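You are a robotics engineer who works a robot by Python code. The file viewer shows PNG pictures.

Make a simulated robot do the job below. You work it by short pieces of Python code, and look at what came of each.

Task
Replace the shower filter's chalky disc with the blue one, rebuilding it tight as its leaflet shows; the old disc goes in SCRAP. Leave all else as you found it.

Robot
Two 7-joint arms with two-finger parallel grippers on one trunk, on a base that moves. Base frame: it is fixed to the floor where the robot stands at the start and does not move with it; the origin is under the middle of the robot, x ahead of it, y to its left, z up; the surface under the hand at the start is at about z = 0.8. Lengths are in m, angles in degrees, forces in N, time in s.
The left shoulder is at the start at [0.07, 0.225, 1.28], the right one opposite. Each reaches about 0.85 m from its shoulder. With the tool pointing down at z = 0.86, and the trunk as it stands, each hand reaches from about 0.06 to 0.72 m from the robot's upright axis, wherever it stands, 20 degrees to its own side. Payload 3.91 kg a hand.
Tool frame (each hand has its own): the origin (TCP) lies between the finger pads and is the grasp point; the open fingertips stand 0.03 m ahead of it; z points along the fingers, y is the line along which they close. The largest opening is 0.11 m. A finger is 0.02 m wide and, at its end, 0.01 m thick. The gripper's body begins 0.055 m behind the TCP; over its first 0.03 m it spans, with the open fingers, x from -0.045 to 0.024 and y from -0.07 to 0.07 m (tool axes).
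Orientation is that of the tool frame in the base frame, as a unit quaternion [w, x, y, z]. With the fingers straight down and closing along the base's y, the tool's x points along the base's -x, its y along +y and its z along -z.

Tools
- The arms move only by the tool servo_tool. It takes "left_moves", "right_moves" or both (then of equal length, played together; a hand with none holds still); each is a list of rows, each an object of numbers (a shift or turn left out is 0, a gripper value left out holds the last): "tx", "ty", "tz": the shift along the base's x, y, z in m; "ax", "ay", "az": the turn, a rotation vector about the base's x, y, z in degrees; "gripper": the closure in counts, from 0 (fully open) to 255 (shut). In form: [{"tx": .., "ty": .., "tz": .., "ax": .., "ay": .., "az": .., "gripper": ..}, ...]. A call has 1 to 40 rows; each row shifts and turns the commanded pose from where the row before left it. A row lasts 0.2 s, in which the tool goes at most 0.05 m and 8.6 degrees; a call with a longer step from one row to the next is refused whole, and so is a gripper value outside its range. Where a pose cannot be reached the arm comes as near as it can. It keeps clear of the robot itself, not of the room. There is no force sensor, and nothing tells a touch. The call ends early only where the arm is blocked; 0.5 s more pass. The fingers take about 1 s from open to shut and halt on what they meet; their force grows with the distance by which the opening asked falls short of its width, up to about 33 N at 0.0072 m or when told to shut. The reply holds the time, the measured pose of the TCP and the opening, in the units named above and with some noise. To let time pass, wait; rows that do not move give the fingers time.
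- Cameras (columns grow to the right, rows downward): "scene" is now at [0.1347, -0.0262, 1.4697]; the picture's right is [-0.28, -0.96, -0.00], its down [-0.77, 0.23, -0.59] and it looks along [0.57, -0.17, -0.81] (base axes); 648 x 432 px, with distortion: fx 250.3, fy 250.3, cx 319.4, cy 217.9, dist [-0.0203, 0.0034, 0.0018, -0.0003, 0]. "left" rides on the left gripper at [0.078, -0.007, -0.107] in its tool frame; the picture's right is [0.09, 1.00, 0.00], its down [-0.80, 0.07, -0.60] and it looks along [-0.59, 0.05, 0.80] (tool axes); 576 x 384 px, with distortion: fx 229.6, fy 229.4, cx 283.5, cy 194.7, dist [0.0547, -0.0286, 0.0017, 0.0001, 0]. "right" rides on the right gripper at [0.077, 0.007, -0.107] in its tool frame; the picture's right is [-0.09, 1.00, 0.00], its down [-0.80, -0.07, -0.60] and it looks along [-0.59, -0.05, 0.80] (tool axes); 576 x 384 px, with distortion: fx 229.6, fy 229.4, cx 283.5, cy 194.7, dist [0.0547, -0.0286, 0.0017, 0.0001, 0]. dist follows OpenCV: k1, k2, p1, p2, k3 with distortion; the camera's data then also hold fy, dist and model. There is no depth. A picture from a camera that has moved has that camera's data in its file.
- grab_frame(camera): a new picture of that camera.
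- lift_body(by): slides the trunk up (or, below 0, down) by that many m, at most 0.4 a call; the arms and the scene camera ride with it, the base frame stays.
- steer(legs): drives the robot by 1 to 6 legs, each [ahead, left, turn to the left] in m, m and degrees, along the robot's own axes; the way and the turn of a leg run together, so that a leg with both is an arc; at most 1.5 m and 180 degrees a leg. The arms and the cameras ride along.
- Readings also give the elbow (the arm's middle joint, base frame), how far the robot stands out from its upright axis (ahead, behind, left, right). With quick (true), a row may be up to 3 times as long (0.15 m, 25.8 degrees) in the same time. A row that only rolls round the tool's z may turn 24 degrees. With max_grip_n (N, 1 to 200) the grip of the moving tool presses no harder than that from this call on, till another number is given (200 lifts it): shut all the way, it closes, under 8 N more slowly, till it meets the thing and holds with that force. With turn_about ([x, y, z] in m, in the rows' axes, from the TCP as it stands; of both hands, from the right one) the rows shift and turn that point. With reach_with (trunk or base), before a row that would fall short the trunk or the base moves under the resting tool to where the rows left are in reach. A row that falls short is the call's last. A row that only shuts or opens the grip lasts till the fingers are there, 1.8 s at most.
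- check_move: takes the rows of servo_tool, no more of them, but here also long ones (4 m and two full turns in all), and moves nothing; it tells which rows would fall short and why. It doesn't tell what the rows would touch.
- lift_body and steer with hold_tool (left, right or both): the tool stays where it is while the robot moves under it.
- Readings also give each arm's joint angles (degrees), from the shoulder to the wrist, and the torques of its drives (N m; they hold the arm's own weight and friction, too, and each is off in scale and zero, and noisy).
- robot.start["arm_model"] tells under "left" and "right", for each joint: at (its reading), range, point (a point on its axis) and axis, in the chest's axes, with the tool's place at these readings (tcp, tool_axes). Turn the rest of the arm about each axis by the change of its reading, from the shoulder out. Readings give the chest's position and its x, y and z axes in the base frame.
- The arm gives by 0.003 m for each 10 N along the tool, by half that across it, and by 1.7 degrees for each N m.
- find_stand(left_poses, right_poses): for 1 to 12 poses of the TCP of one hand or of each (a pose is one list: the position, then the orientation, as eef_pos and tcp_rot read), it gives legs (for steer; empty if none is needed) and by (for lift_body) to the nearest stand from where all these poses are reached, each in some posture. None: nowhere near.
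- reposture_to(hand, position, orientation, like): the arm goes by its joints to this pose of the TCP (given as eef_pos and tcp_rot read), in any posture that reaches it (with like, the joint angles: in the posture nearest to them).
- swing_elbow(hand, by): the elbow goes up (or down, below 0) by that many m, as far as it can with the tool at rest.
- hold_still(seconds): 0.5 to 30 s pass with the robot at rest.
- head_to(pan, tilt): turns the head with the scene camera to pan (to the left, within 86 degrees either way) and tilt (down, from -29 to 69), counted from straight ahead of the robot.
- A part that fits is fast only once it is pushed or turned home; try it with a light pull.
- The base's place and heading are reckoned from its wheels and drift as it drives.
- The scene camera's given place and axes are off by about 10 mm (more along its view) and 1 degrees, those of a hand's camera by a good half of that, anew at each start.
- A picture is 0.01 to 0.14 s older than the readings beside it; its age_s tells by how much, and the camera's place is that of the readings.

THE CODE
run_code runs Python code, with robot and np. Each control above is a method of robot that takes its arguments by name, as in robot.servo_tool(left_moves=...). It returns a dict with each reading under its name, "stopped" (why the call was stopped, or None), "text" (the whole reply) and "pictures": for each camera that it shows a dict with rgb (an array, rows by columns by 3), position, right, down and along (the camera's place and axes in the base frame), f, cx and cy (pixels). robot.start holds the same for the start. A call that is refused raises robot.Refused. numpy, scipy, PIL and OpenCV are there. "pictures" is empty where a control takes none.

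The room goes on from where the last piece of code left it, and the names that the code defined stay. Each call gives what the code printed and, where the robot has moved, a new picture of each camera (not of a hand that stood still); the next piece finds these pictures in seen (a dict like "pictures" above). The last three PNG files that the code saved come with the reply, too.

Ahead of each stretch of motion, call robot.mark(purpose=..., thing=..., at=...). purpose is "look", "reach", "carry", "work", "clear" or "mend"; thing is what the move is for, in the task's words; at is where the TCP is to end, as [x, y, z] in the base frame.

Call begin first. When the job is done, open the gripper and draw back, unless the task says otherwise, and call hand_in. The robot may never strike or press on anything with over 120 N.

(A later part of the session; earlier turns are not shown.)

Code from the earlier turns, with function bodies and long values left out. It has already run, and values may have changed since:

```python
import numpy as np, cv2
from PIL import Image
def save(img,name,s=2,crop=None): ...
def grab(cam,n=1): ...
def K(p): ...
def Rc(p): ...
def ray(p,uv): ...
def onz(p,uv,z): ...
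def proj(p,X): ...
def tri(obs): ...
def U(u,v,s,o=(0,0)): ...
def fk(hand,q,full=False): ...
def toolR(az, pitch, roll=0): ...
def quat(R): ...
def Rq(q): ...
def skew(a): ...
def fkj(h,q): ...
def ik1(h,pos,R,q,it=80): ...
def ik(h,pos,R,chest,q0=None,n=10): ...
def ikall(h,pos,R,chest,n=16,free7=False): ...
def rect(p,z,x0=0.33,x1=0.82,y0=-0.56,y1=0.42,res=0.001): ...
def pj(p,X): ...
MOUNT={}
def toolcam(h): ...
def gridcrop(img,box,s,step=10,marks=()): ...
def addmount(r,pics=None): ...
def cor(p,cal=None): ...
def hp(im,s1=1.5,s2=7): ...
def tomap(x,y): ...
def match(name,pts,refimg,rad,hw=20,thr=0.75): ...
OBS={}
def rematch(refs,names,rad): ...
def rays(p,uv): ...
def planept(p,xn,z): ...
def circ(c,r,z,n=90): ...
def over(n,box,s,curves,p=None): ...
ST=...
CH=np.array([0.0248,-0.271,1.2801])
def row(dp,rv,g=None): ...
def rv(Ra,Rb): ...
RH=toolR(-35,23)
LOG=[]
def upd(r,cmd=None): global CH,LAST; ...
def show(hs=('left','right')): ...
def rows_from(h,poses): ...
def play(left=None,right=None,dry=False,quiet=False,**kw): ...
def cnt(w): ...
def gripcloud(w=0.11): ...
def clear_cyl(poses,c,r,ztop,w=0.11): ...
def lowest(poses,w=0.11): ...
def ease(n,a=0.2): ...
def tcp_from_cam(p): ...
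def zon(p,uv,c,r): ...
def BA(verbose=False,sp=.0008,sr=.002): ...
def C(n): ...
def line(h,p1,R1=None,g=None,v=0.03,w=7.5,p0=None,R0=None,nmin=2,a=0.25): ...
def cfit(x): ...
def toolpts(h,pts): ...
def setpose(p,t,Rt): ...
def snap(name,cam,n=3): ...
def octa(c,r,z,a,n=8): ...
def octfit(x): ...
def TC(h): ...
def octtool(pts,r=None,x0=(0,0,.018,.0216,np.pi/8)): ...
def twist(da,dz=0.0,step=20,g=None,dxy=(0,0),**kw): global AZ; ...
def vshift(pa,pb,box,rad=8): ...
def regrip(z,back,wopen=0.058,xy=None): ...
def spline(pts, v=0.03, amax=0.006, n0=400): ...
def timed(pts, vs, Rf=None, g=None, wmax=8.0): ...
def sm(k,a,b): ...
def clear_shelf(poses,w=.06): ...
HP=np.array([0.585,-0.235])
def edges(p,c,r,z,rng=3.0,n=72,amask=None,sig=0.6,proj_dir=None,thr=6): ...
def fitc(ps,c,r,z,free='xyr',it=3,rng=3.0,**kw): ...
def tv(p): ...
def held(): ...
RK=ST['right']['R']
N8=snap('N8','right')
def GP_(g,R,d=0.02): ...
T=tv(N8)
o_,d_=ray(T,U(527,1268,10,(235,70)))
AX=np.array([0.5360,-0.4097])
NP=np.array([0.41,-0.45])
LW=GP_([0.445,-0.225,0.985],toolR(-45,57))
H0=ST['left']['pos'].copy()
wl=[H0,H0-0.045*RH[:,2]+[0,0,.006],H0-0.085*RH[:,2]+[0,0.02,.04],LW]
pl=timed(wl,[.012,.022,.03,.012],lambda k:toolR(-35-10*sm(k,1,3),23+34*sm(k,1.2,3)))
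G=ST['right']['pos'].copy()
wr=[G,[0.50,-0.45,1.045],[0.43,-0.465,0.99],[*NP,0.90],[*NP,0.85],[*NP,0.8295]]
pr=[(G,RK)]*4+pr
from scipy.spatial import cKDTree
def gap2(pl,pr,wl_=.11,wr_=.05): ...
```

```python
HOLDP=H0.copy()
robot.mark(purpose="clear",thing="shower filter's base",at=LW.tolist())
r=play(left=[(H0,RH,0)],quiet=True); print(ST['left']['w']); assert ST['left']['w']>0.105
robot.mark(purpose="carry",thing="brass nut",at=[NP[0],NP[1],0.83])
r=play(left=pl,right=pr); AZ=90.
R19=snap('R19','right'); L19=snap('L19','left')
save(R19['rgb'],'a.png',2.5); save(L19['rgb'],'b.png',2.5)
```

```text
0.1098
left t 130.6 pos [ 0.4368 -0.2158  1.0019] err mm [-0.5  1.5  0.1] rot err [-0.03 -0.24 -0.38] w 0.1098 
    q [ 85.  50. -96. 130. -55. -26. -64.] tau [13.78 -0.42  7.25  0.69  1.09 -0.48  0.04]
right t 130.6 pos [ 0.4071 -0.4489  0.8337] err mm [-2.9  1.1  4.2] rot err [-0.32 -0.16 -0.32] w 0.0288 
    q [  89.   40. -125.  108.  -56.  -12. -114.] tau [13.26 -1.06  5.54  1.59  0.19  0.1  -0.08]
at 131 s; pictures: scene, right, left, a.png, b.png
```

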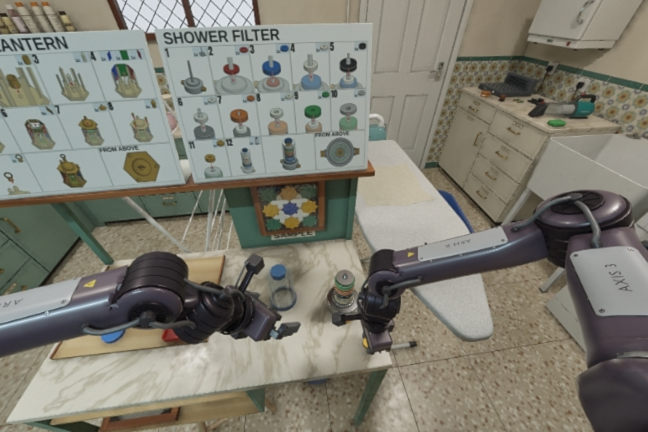

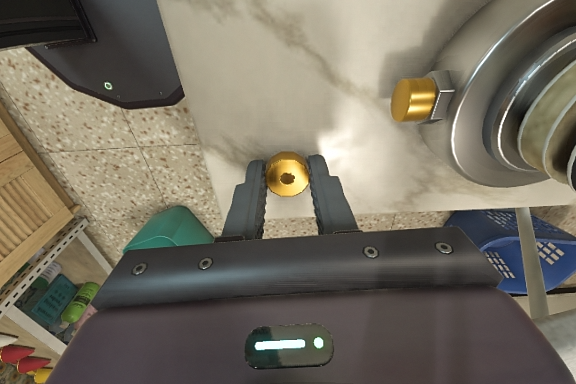

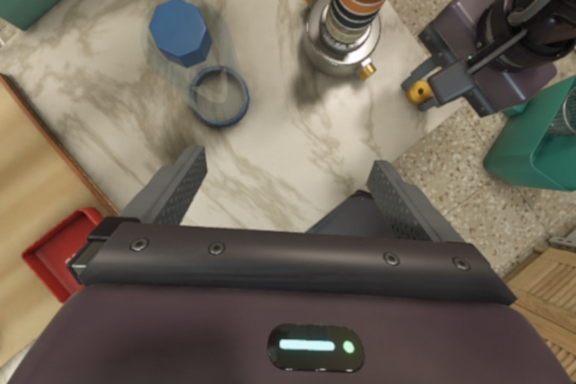

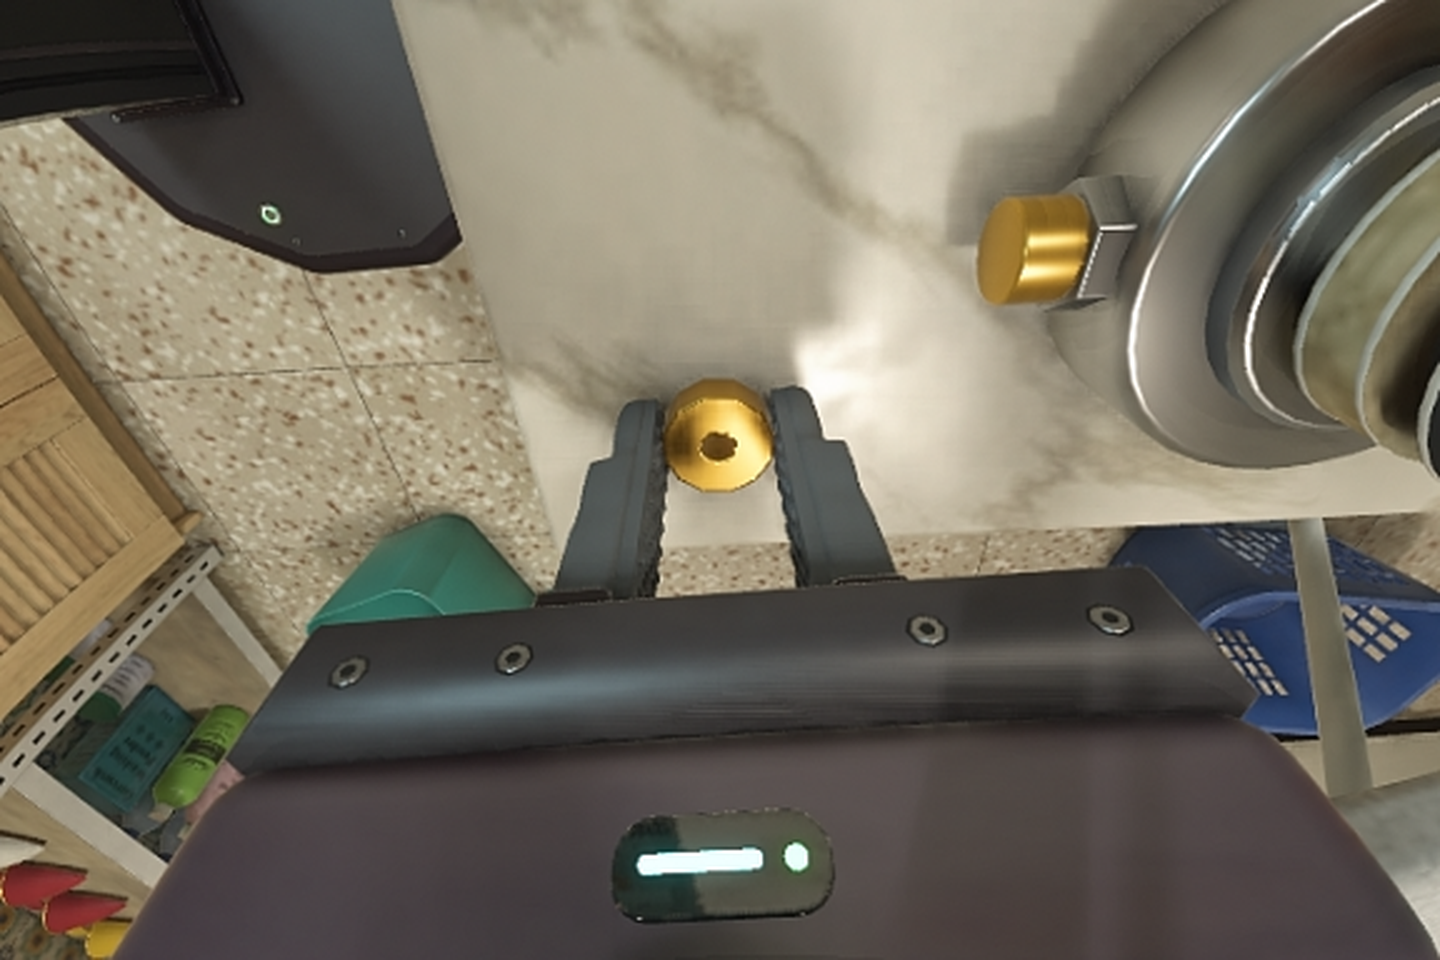

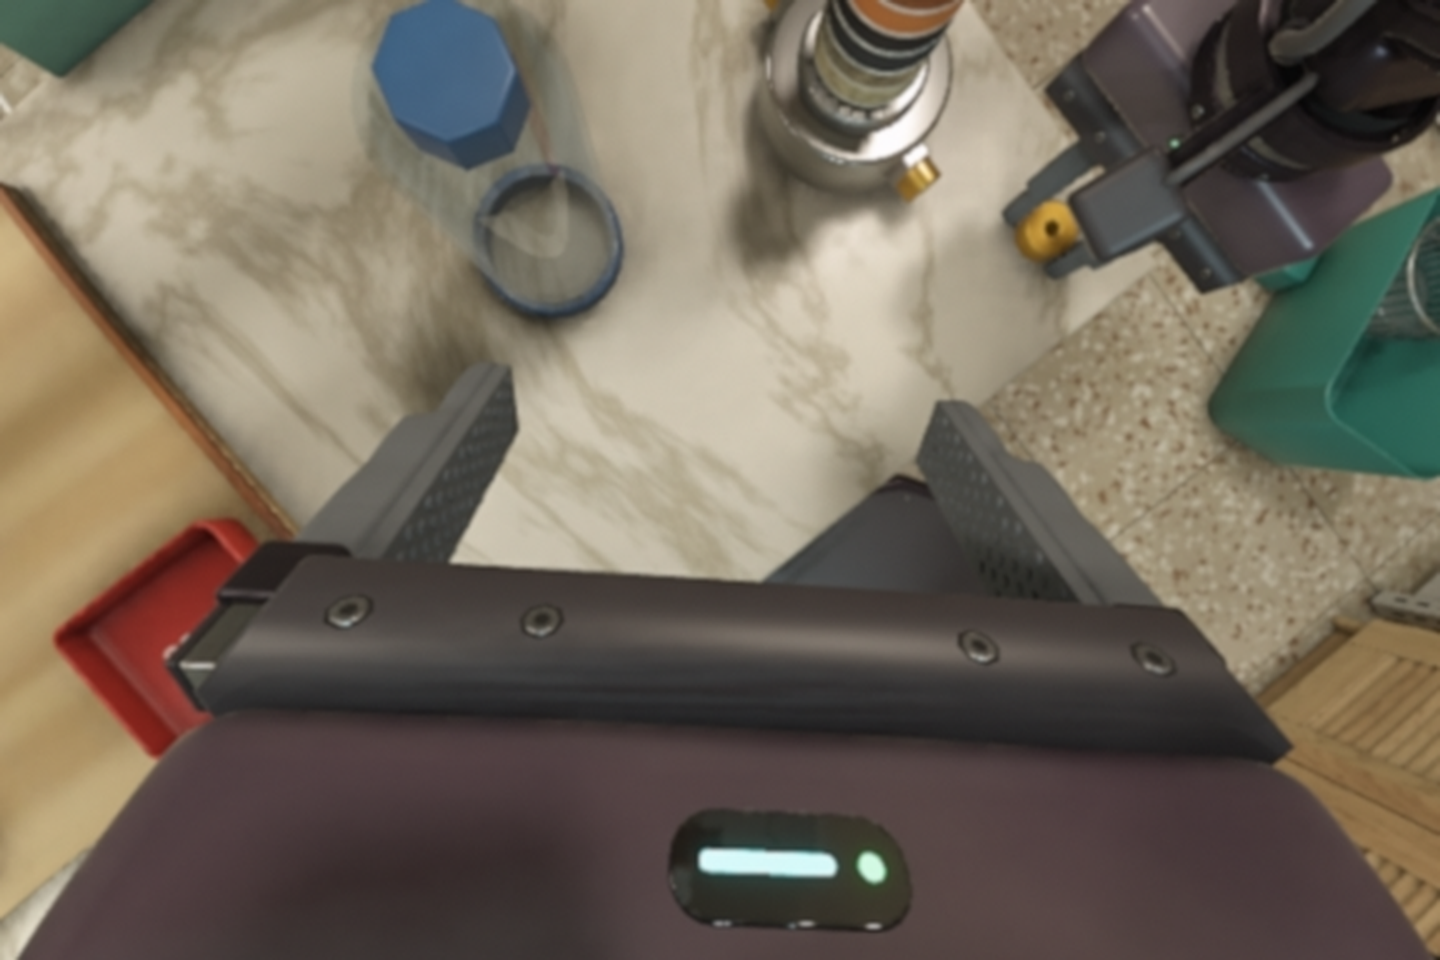

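```python
for l in LOG[-4:]: print(l['chest position'],l['chest axes'][2],l['robot x, y, heading'],l['trunk travel left (down, up)'])
rematch(['R0','L1'],['L19'],6); print({k:len(v[0]) for k,v in OBS.items() if 'L19' in k})
print('given-derived tcp',R19['given'][0]-R19['Rt']@MOUNT['right'][0])
print('nut top',tri([(C('L19'),U(1052,228,2.5)),(C('R19'),U(718,445,2.5))]))
print('port tip',tri([(C('L19'),U(926,188,2.5)),(C('R19'),U(1000,250,2.5))]))
p=C('R19'); print('table corner/edges at .798',[onz(p,U(*q,2.5),.798) for q in [(505,380),(545,520),(700,546),(1300,518)]])
p=C('R17'); print([onz(p,q,.798) for q in [(189,20),(205,90)]])
Image.fromarray(np.vstack([rect(C(n),0.798,0.34,0.52,-0.52,-0.32,0.0003) for n in ('R0','R19')])).save('a.png')
save(L19['rgb'],'b.png',12,(390,60,470,125))
```

```text
[0.0264, -0.2692, 1.2786] [0.005, -0.0009, 1.0] [0.0165, -0.2689, -0.0] [-0.775, 0.165]
[0.0257, -0.2689, 1.2786] [0.0044, -0.0006, 1.0] [0.0165, -0.2689, -0.0] [-0.775, 0.165]
[0.0258, -0.2691, 1.2786] [0.0045, -0.0007, 1.0] [0.0165, -0.269, -0.0] [-0.775, 0.165]
[0.0235, -0.2675, 1.2747] [0.0037, -0.0001, 1.0] [0.0165, -0.2689, -0.0] [-0.775, 0.165]
{('R0', 'L19'): 58, ('L1', 'L19'): 60}
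given-derived tcp [ 0.4091 -0.4485  0.8336]
nut top (array([ 0.4071, -0.4584,  0.7989]), [array([ 0. , -0.1]), array([-0.1, -0.1])])
port tip (array([ 0.47  , -0.4071,  0.8153]), [array([ 0. , -0.1]), array([-0.1, -0.1])])
table corner/edges at .798 [array([ 0.352 , -0.4324,  0.798 ]), array([ 0.3495, -0.4813,  0.798 ]), array([ 0.3975, -0.498 ,  0.798 ]), array([ 0.5882, -0.5061,  0.798 ])]
[array([ 0.4421, -0.5047,  0.798 ]), array([ 0.5131, -0.5089,  0.798 ])]
at 131 s; pictures: a.png, b.png
```

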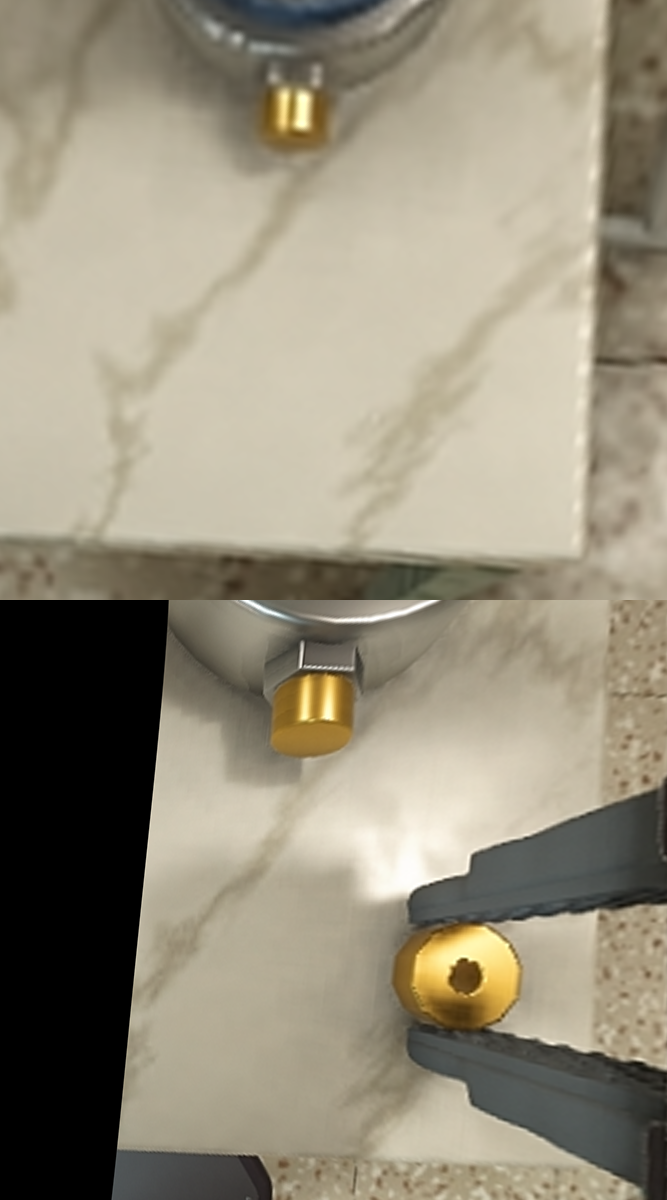

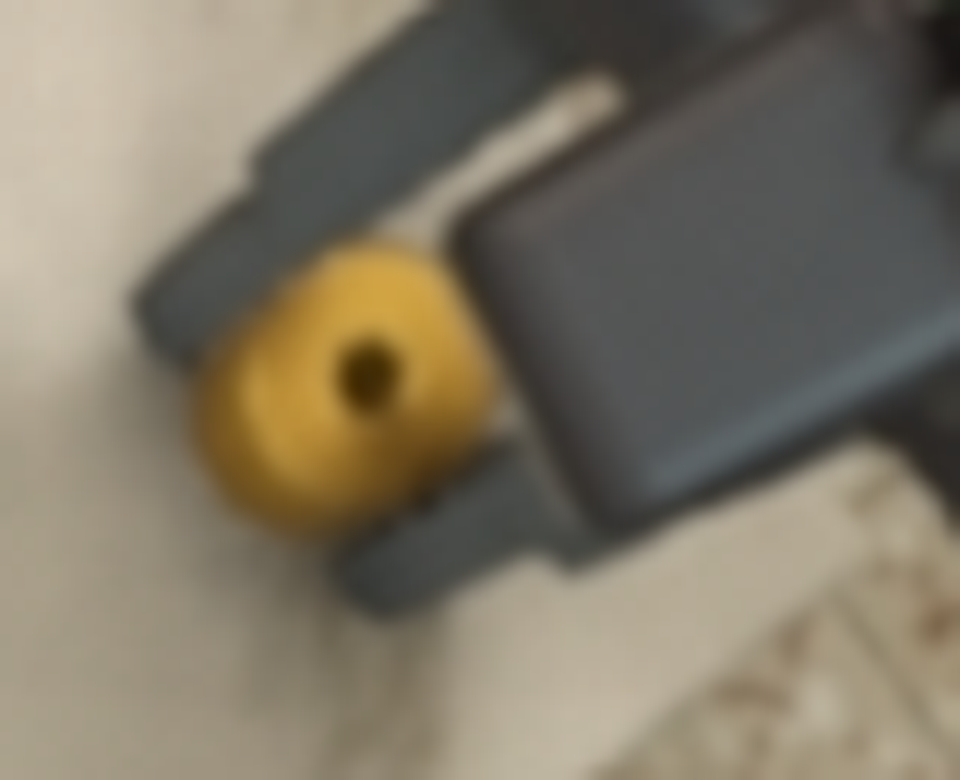

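```python
G=ST['right']['pos'].copy(); RK=ST['right']['R']
r=play(right=[(G-[0,0,.002],RK),(G-[0,0,.0035],RK)]); print(LAST['chest position']); show(['left'])
```

```text
right t 131.2 pos [ 0.4072 -0.4489  0.8337] err mm [-2.8  1.1  7.7] rot err [-0.41 -0.08 -0.16] w 0.0288 
    q [  89.   40. -125.  108.  -56.  -12. -115.] tau [10.14 -1.92  4.44  0.04  0.84 -0.2  -0.14]
[0.0228, -0.2693, 1.2741]
left t 131.2 pos [ 0.4354 -0.2163  1.001 ] err mm [-1.9  1.  -0.8] rot err [ 0.03 -0.39 -0.34] w 0.1098 
    q [ 85.  50. -96. 130. -55. -26. -65.] tau [12.3  -0.1   7.37  1.41  1.24 -0.23 -0.11]
at 131 s; pictures: scene
```

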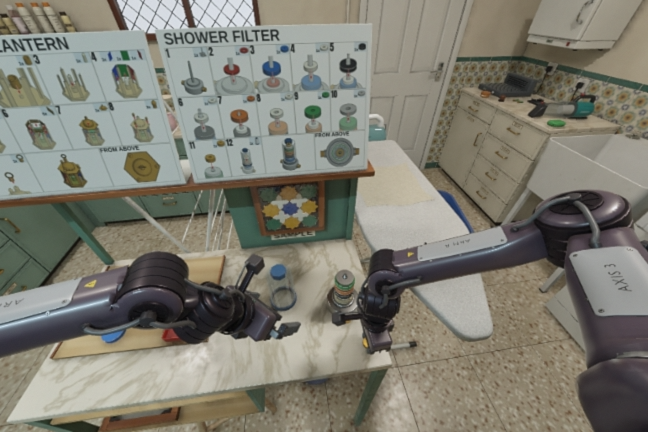

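```python
G=ST['right']['pos']+[0,0,0.0062]
robot.mark(purpose="clear",thing="brass nut",at=[G[0],G[1],0.88])
r=play(right=[(G-[0,0,.002],RK),(G,RK),(G,RK,cnt(.05))])
NUTP=dict(cmd=G.copy(),m=ST['right']['m'].copy())
R20=snap('R20','right'); save(R20['rgb'],'a.png',8,(230,120,345,230))
RS=toolR(70,57); DG=0.02
ZB=0.8745
GB=GP_([*AX,ZB],RS); hz=np.array([np.cos(np.radians(70)),np.sin(np.radians(70)),0])
PB=GB-0.06*hz+[0,0,0.012]
wr=[G,G+[0,0,.035],[0.45,-0.478,0.90],PB]
pr=timed(wr,[.01,.02,.022,.01],lambda k:toolR(90-20*sm(k,.8,3),90-33*sm(k,.8,3)),g=lambda k:cnt(.05) if k<1 else cnt(.075))
print(len(pr),clear_cyl(pr,AX,.027,.952,.075).round(3),clear_cyl(pr,AX,.068,.83,.075).round(3),gap2([(ST['left']['pos'],ST['left']['R'])],pr).min())
play(right=pr,dry=True)
```

```text
right t 132.5 pos [ 0.4115 -0.4497  0.8332] err mm [1.5 0.3 1. ] rot err [-0.24  0.08 -0.16] w 0.0499 
    q [  89.   40. -125.  108.  -56.  -11. -115.] tau [14.14 -1.34  5.9   1.51  0.08  0.02 -0.09]
10 [0.031 0.031 0.032 0.034 0.043 0.039 0.033 0.03  0.03  0.032] [0.012 0.016 0.021 0.031 0.04  0.042 0.042 0.042 0.043 0.043] 0.05948302204480491
10 rows: every row is in reach
at 132 s; pictures: scene, right, a.png
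```

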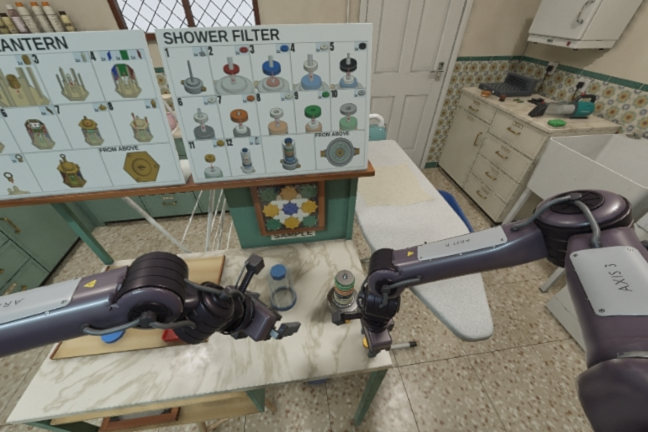

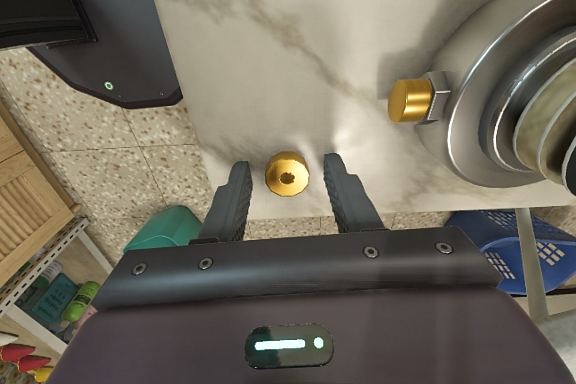

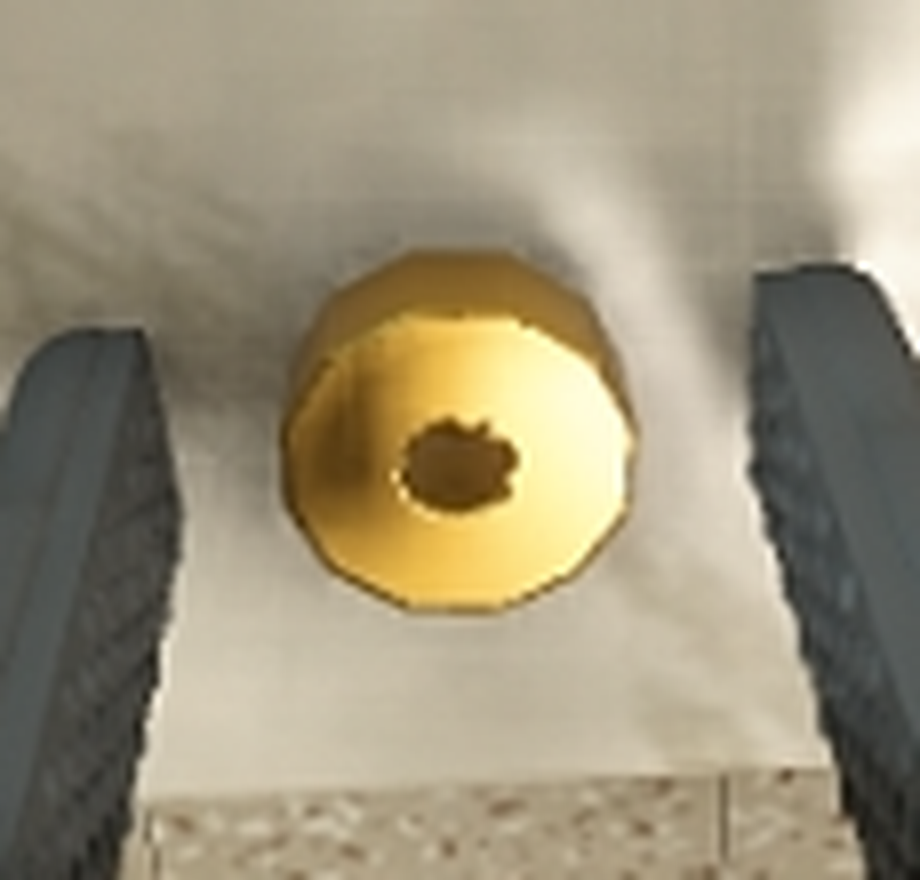

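```python
PIT=60
RS=toolR(70,PIT); DCB=np.array([0.0046,0,0.022]); ZB=0.8738
GB=np.r_[AX,ZB]-RS@DCB
PB=GB-0.05*hz+[0,0,0.006]
robot.mark(purpose="reach",thing="black disc with the stack above it",at=GB.tolist())
wr=[G,G+[0,0,.035],[0.452,-0.478,0.895],PB]
pr=timed(wr,[.01,.02,.022,.01],lambda k:toolR(90-20*sm(k,.8,3),90-30*sm(k,.8,3)),g=lambda k:cnt(.05) if k<1 else cnt(.075))
print(len(pr),clear_cyl(pr,AX,.027,.952,.075).round(3))
r=play(right=pr)
R21=snap('R21','right')
lv=dict(cb=.8445,ct=.8565,kb=.8675,kt=.8795,ob=.8905,ot=.9025,gb=.9135,gt=.9255)
Image.fromarray(over('R21',(160,0,420,240),5,[circ(AX,.027,z) for z in (.8675,.8795,.9255)]+[circ(AX,.024,.935),circ(AX,.003,.9517),circ(AX,.048,.828)])).save('a.png')
```

```text
10 [0.031 0.031 0.032 0.033 0.042 0.038 0.033 0.029 0.028 0.029]
right t 134.9 pos [ 0.5117 -0.4712  0.8961] err mm [-2.1 -0.4 -0.5] rot err [0.2  0.27 0.  ] w 0.0749 
    q [  88.   60. -115.  101.  -37.    9. -120.] tau [13.57 -0.23  7.53  1.44  1.05  0.2  -0.07]
at 135 s; pictures: scene, right, a.png
```

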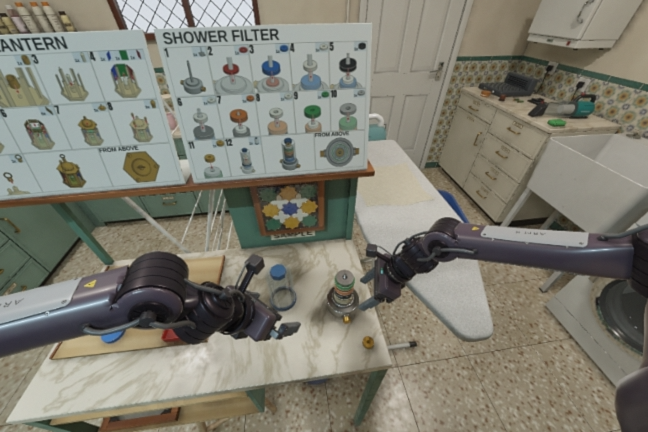

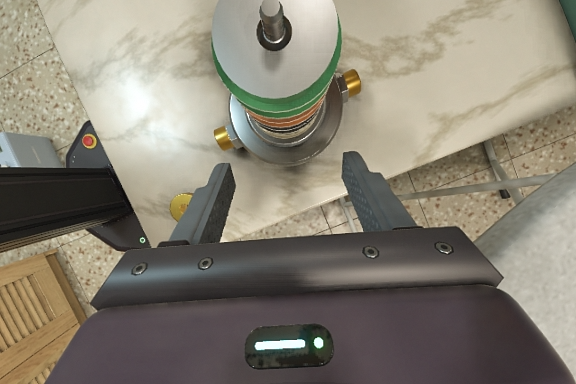

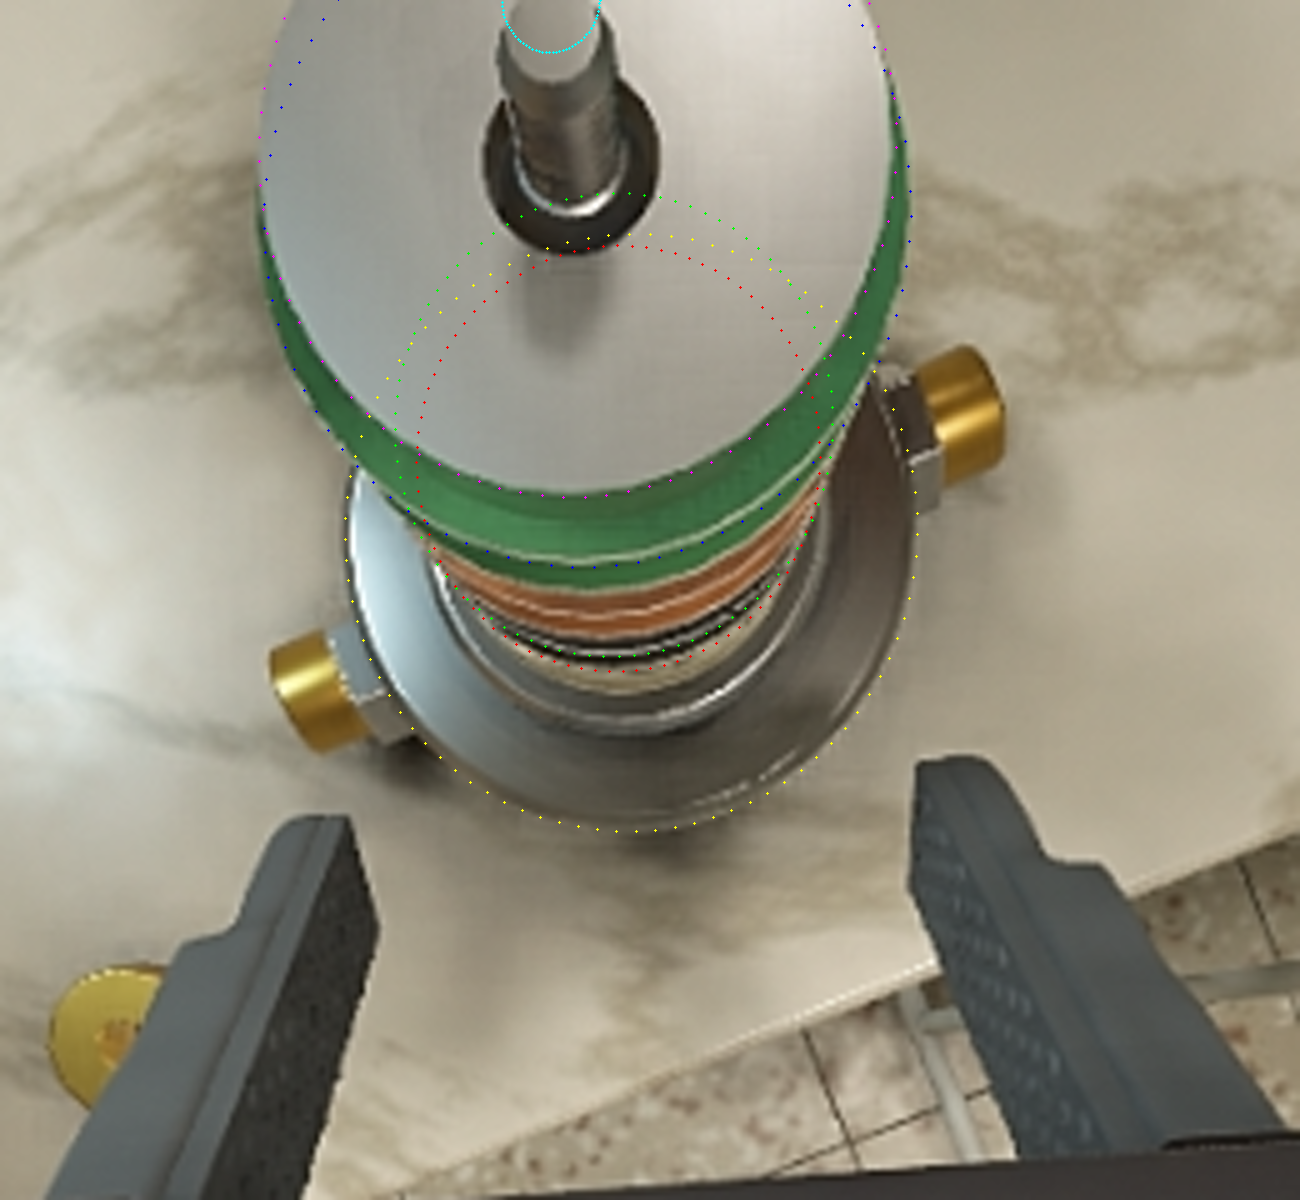

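```python
print(fitc([C('R21')],AX,.0066,.935,rng=2),fitc([C('R21')],AX,.024,.935,'xyz',amask=(160,340)),R21['tcp'])
tgt=ST['right']['pos']+(GB-R21['tcp'])
r=play(right=line('right',tgt,v=.014))
R22=snap('R22','right'); L22=snap('L22','left')
p=C('R22'); xh=fitc([p],AX,.0066,.935,rng=4); xp=fitc([p],AX,.024,.935,'xyz',rng=4); print(xh,xp)
dc=R22['tcp']+R22['Rt']@DCB; print('disc centre aimed at',dc)
Image.fromarray(over('R22',(190,70,390,250),6,[circ(xp[0],.024,xp[0][3]),circ(xh[0],.0066,.935),circ(dc,.004,.935)])).save('a.png')
save(L22['rgb'],'b.png',7,(270,0,450,110))
```

```text
(array([ 0.5358, -0.4095,  0.0067,  0.935 ]), 0.04, 59) (array([ 0.536 , -0.4091,  0.024 ,  0.9342]), 0.04, 72) [ 0.5118 -0.4715  0.8959]
right t 136.4 pos [ 0.5315 -0.4224  0.8935] err mm [-1.3  0.7  2.3] rot err [ 0.09  0.09 -0.22] w 0.0749 
    q [  88.   51. -115.   98.  -36.    8. -114.] tau [15.1  -0.37  7.73  1.18  1.08  0.15 -0.08]
(array([ 0.5359, -0.409 ,  0.0067,  0.935 ]), 0.0, 72) (array([ 0.5359, -0.4094,  0.024 ,  0.9356]), 0.15, 72)
disc centre aimed at [ 0.5373 -0.4085  0.8764]
at 136 s; pictures: scene, right, a.png, b.png
```

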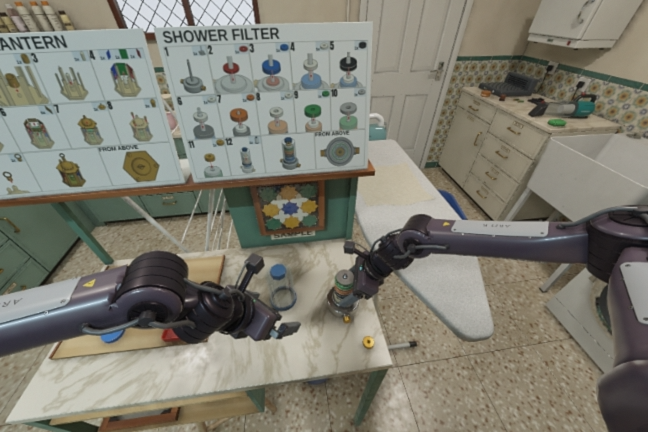

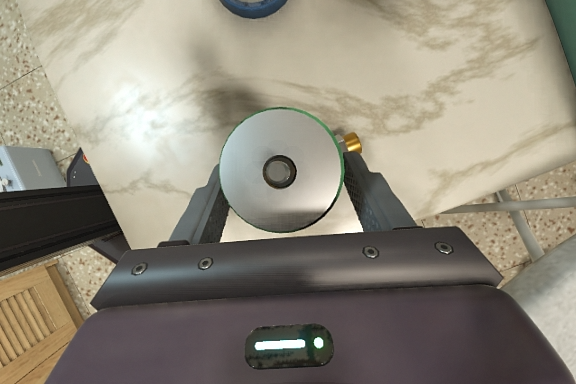

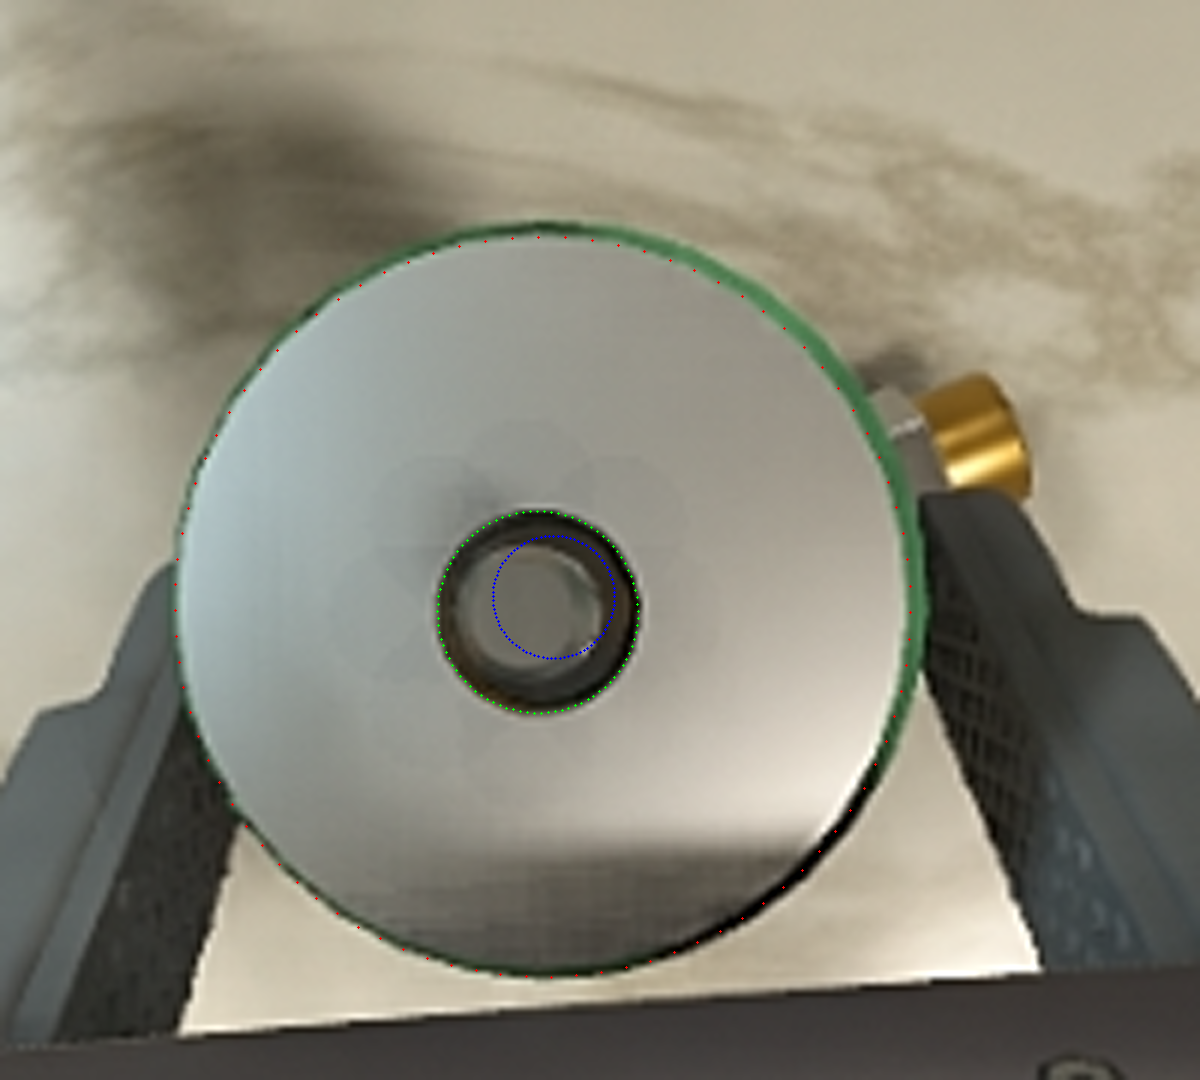

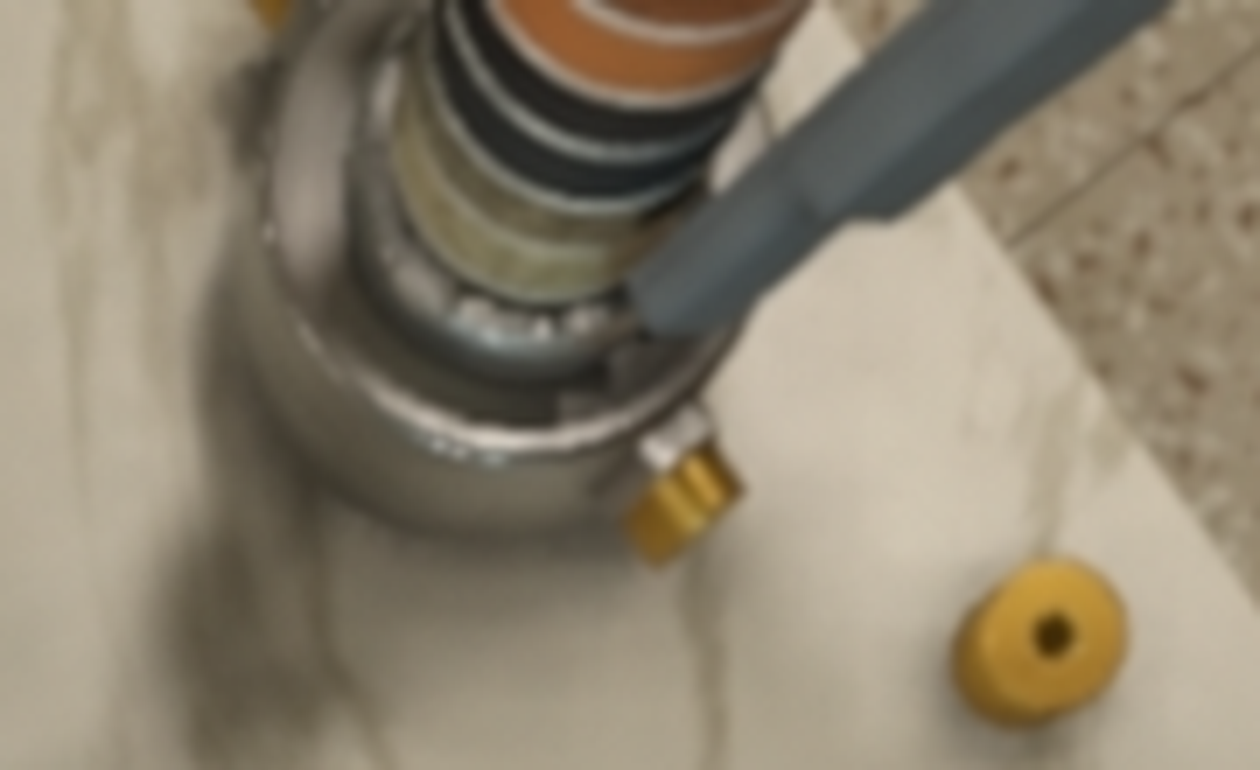

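```python
AX=np.array([0.5359,-0.4093])
G=ST['right']['pos']+[-0.0014,-0.0007,-0.0018]
r=play(right=[(G,RS),(G,RS,255)],max_grip_n=20)
R23=snap('R23','right'); STK=dict(cmd=G.copy(),m=ST['right']['m'].copy())
robot.mark(purpose="carry",thing="black disc with the stack above it",at=(np.array([0.64,-0.445,0.825])-RS@DCB).tolist())
r=play(right=[(G+[0,0,.001*k],RS) for k in (2,5,9,12)])
R24=snap('R24','right'); L24=snap('L24','left')
Image.fromarray(np.hstack([gridcrop(q['rgb'],(205,95,365,245),5) for q in (R23,R24)])).save('a.png')
save(L24['rgb'],'b.png',7,(270,0,450,110))
```

```text
right t 137.9 pos [ 0.5306 -0.4232  0.8931] err mm [-0.8  0.6  3.7] rot err [ 0.2   0.31 -0.15] w 0.0512 
    q [  87.   51. -115.   97.  -36.    8. -114.] tau [15.39 -0.39  7.5   1.21  0.85  0.21 -0.06]
right t 139.1 pos [ 0.5307 -0.423   0.9023] err mm [-0.7  0.8  0.9] rot err [ 0.21  0.48 -0.18] w 0.0508 
    q [  89.   52. -115.   99.  -37.    8. -113.] tau [16.22 -0.64  8.64  1.08  1.18  0.39 -0.07]
at 139 s; pictures: scene, right, a.png, b.png
```

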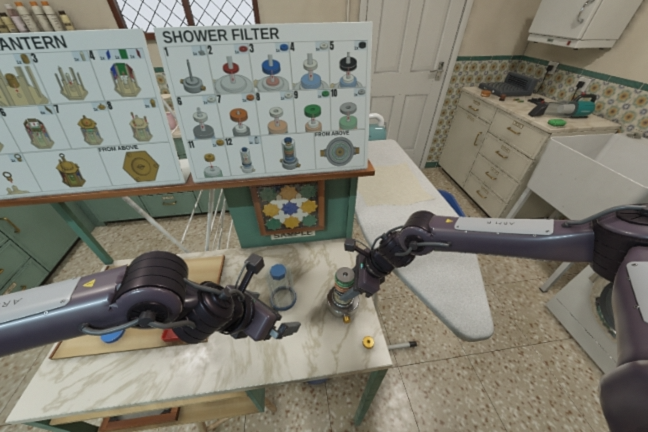

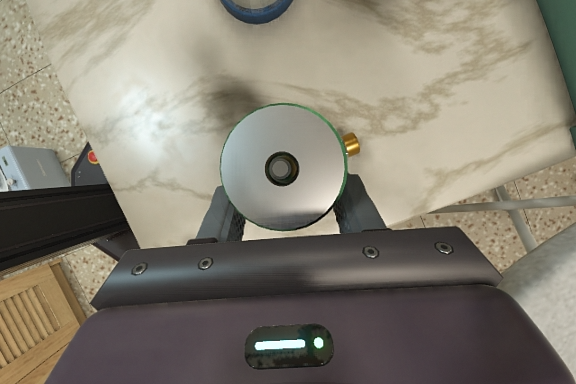

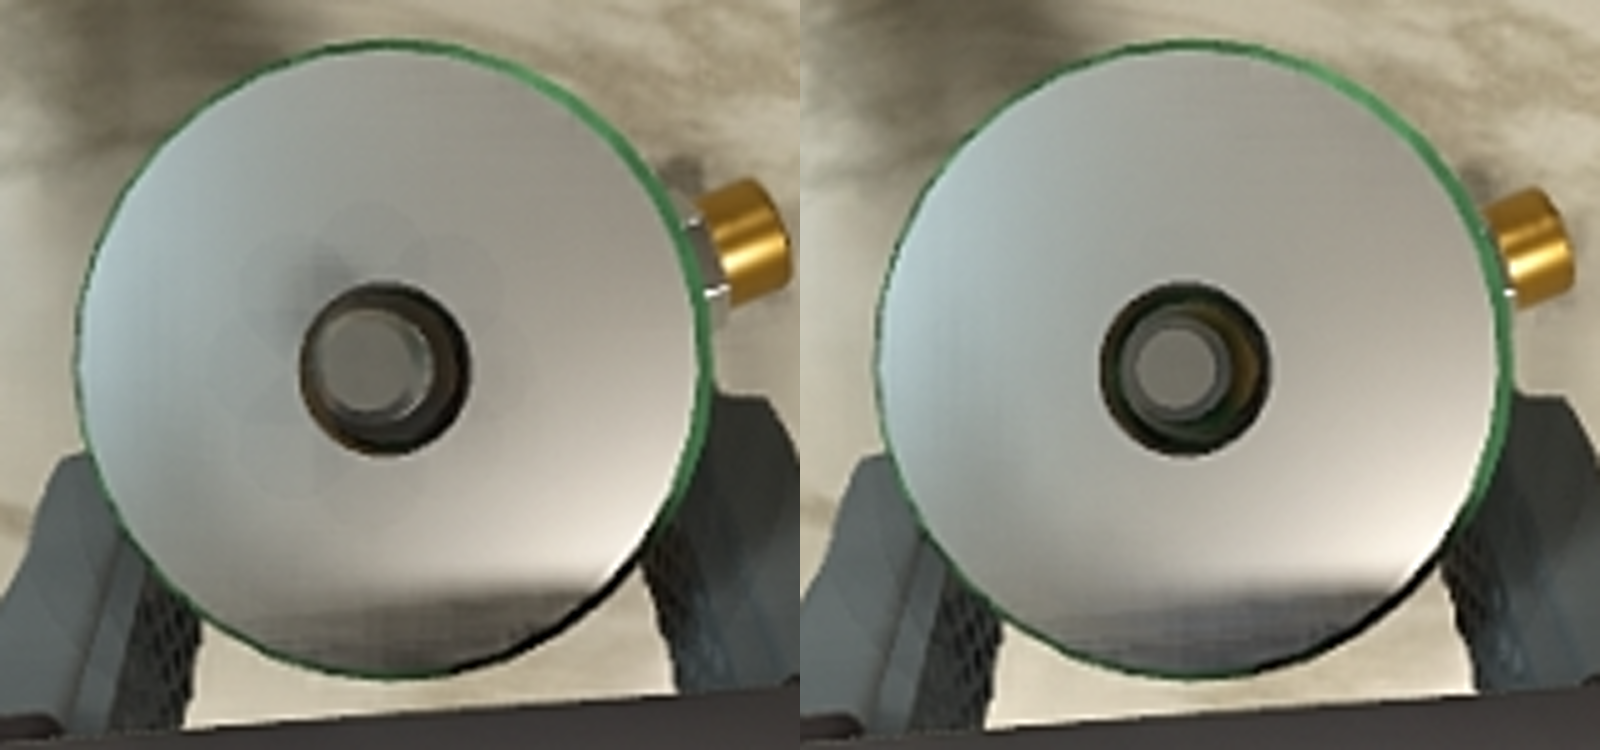

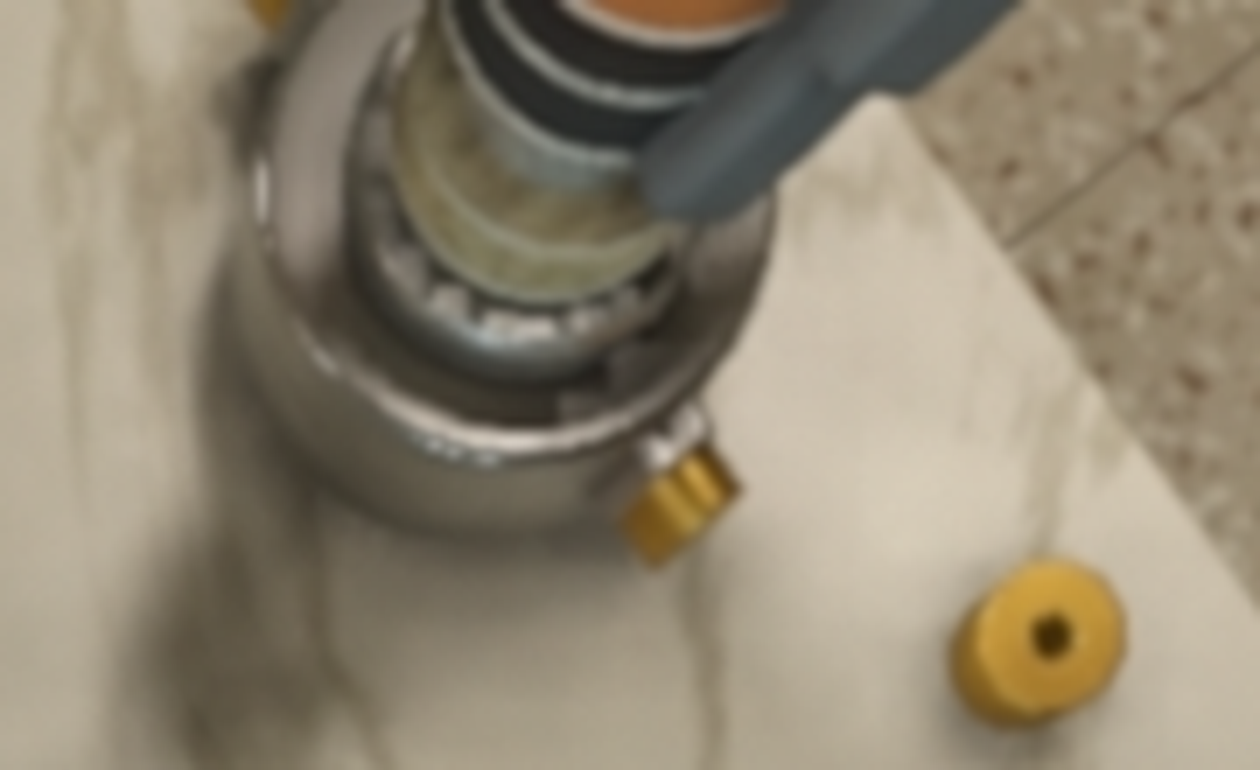

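```python
G=ST['right']['pos'].copy()
r=play(right=timed([G,G+[0,0,.02],G+[0,0,.065],G+[0,0,.083]],[.005,.011,.011,.005],lambda k:RS))
R25=snap('R25','right'); L25=snap('L25','left'); STKUP=dict(cmd=ST['right']['pos'].copy(),m=ST['right']['m'].copy())
Image.fromarray(np.hstack([gridcrop(q['rgb'],(205,95,365,245),5) for q in (R24,R25)])).save('a.png')
save(L25['rgb'],'b.png',7,(270,0,450,110)); save(R25['rgb'],'c.png',20,(258,145,306,193))
```

```text
right t 141.3 pos [ 0.5302 -0.423   0.9859] err mm [-1.2  0.8  1.5] rot err [ 0.12  0.42 -0.2 ] w 0.0508 
    q [  96.   56. -110.  104.  -46.   10. -109.] tau [15.31 -1.94  8.81  0.19  1.28  0.32 -0.07]
at 141 s; pictures: scene, right, a.png, b.png, c.png
```

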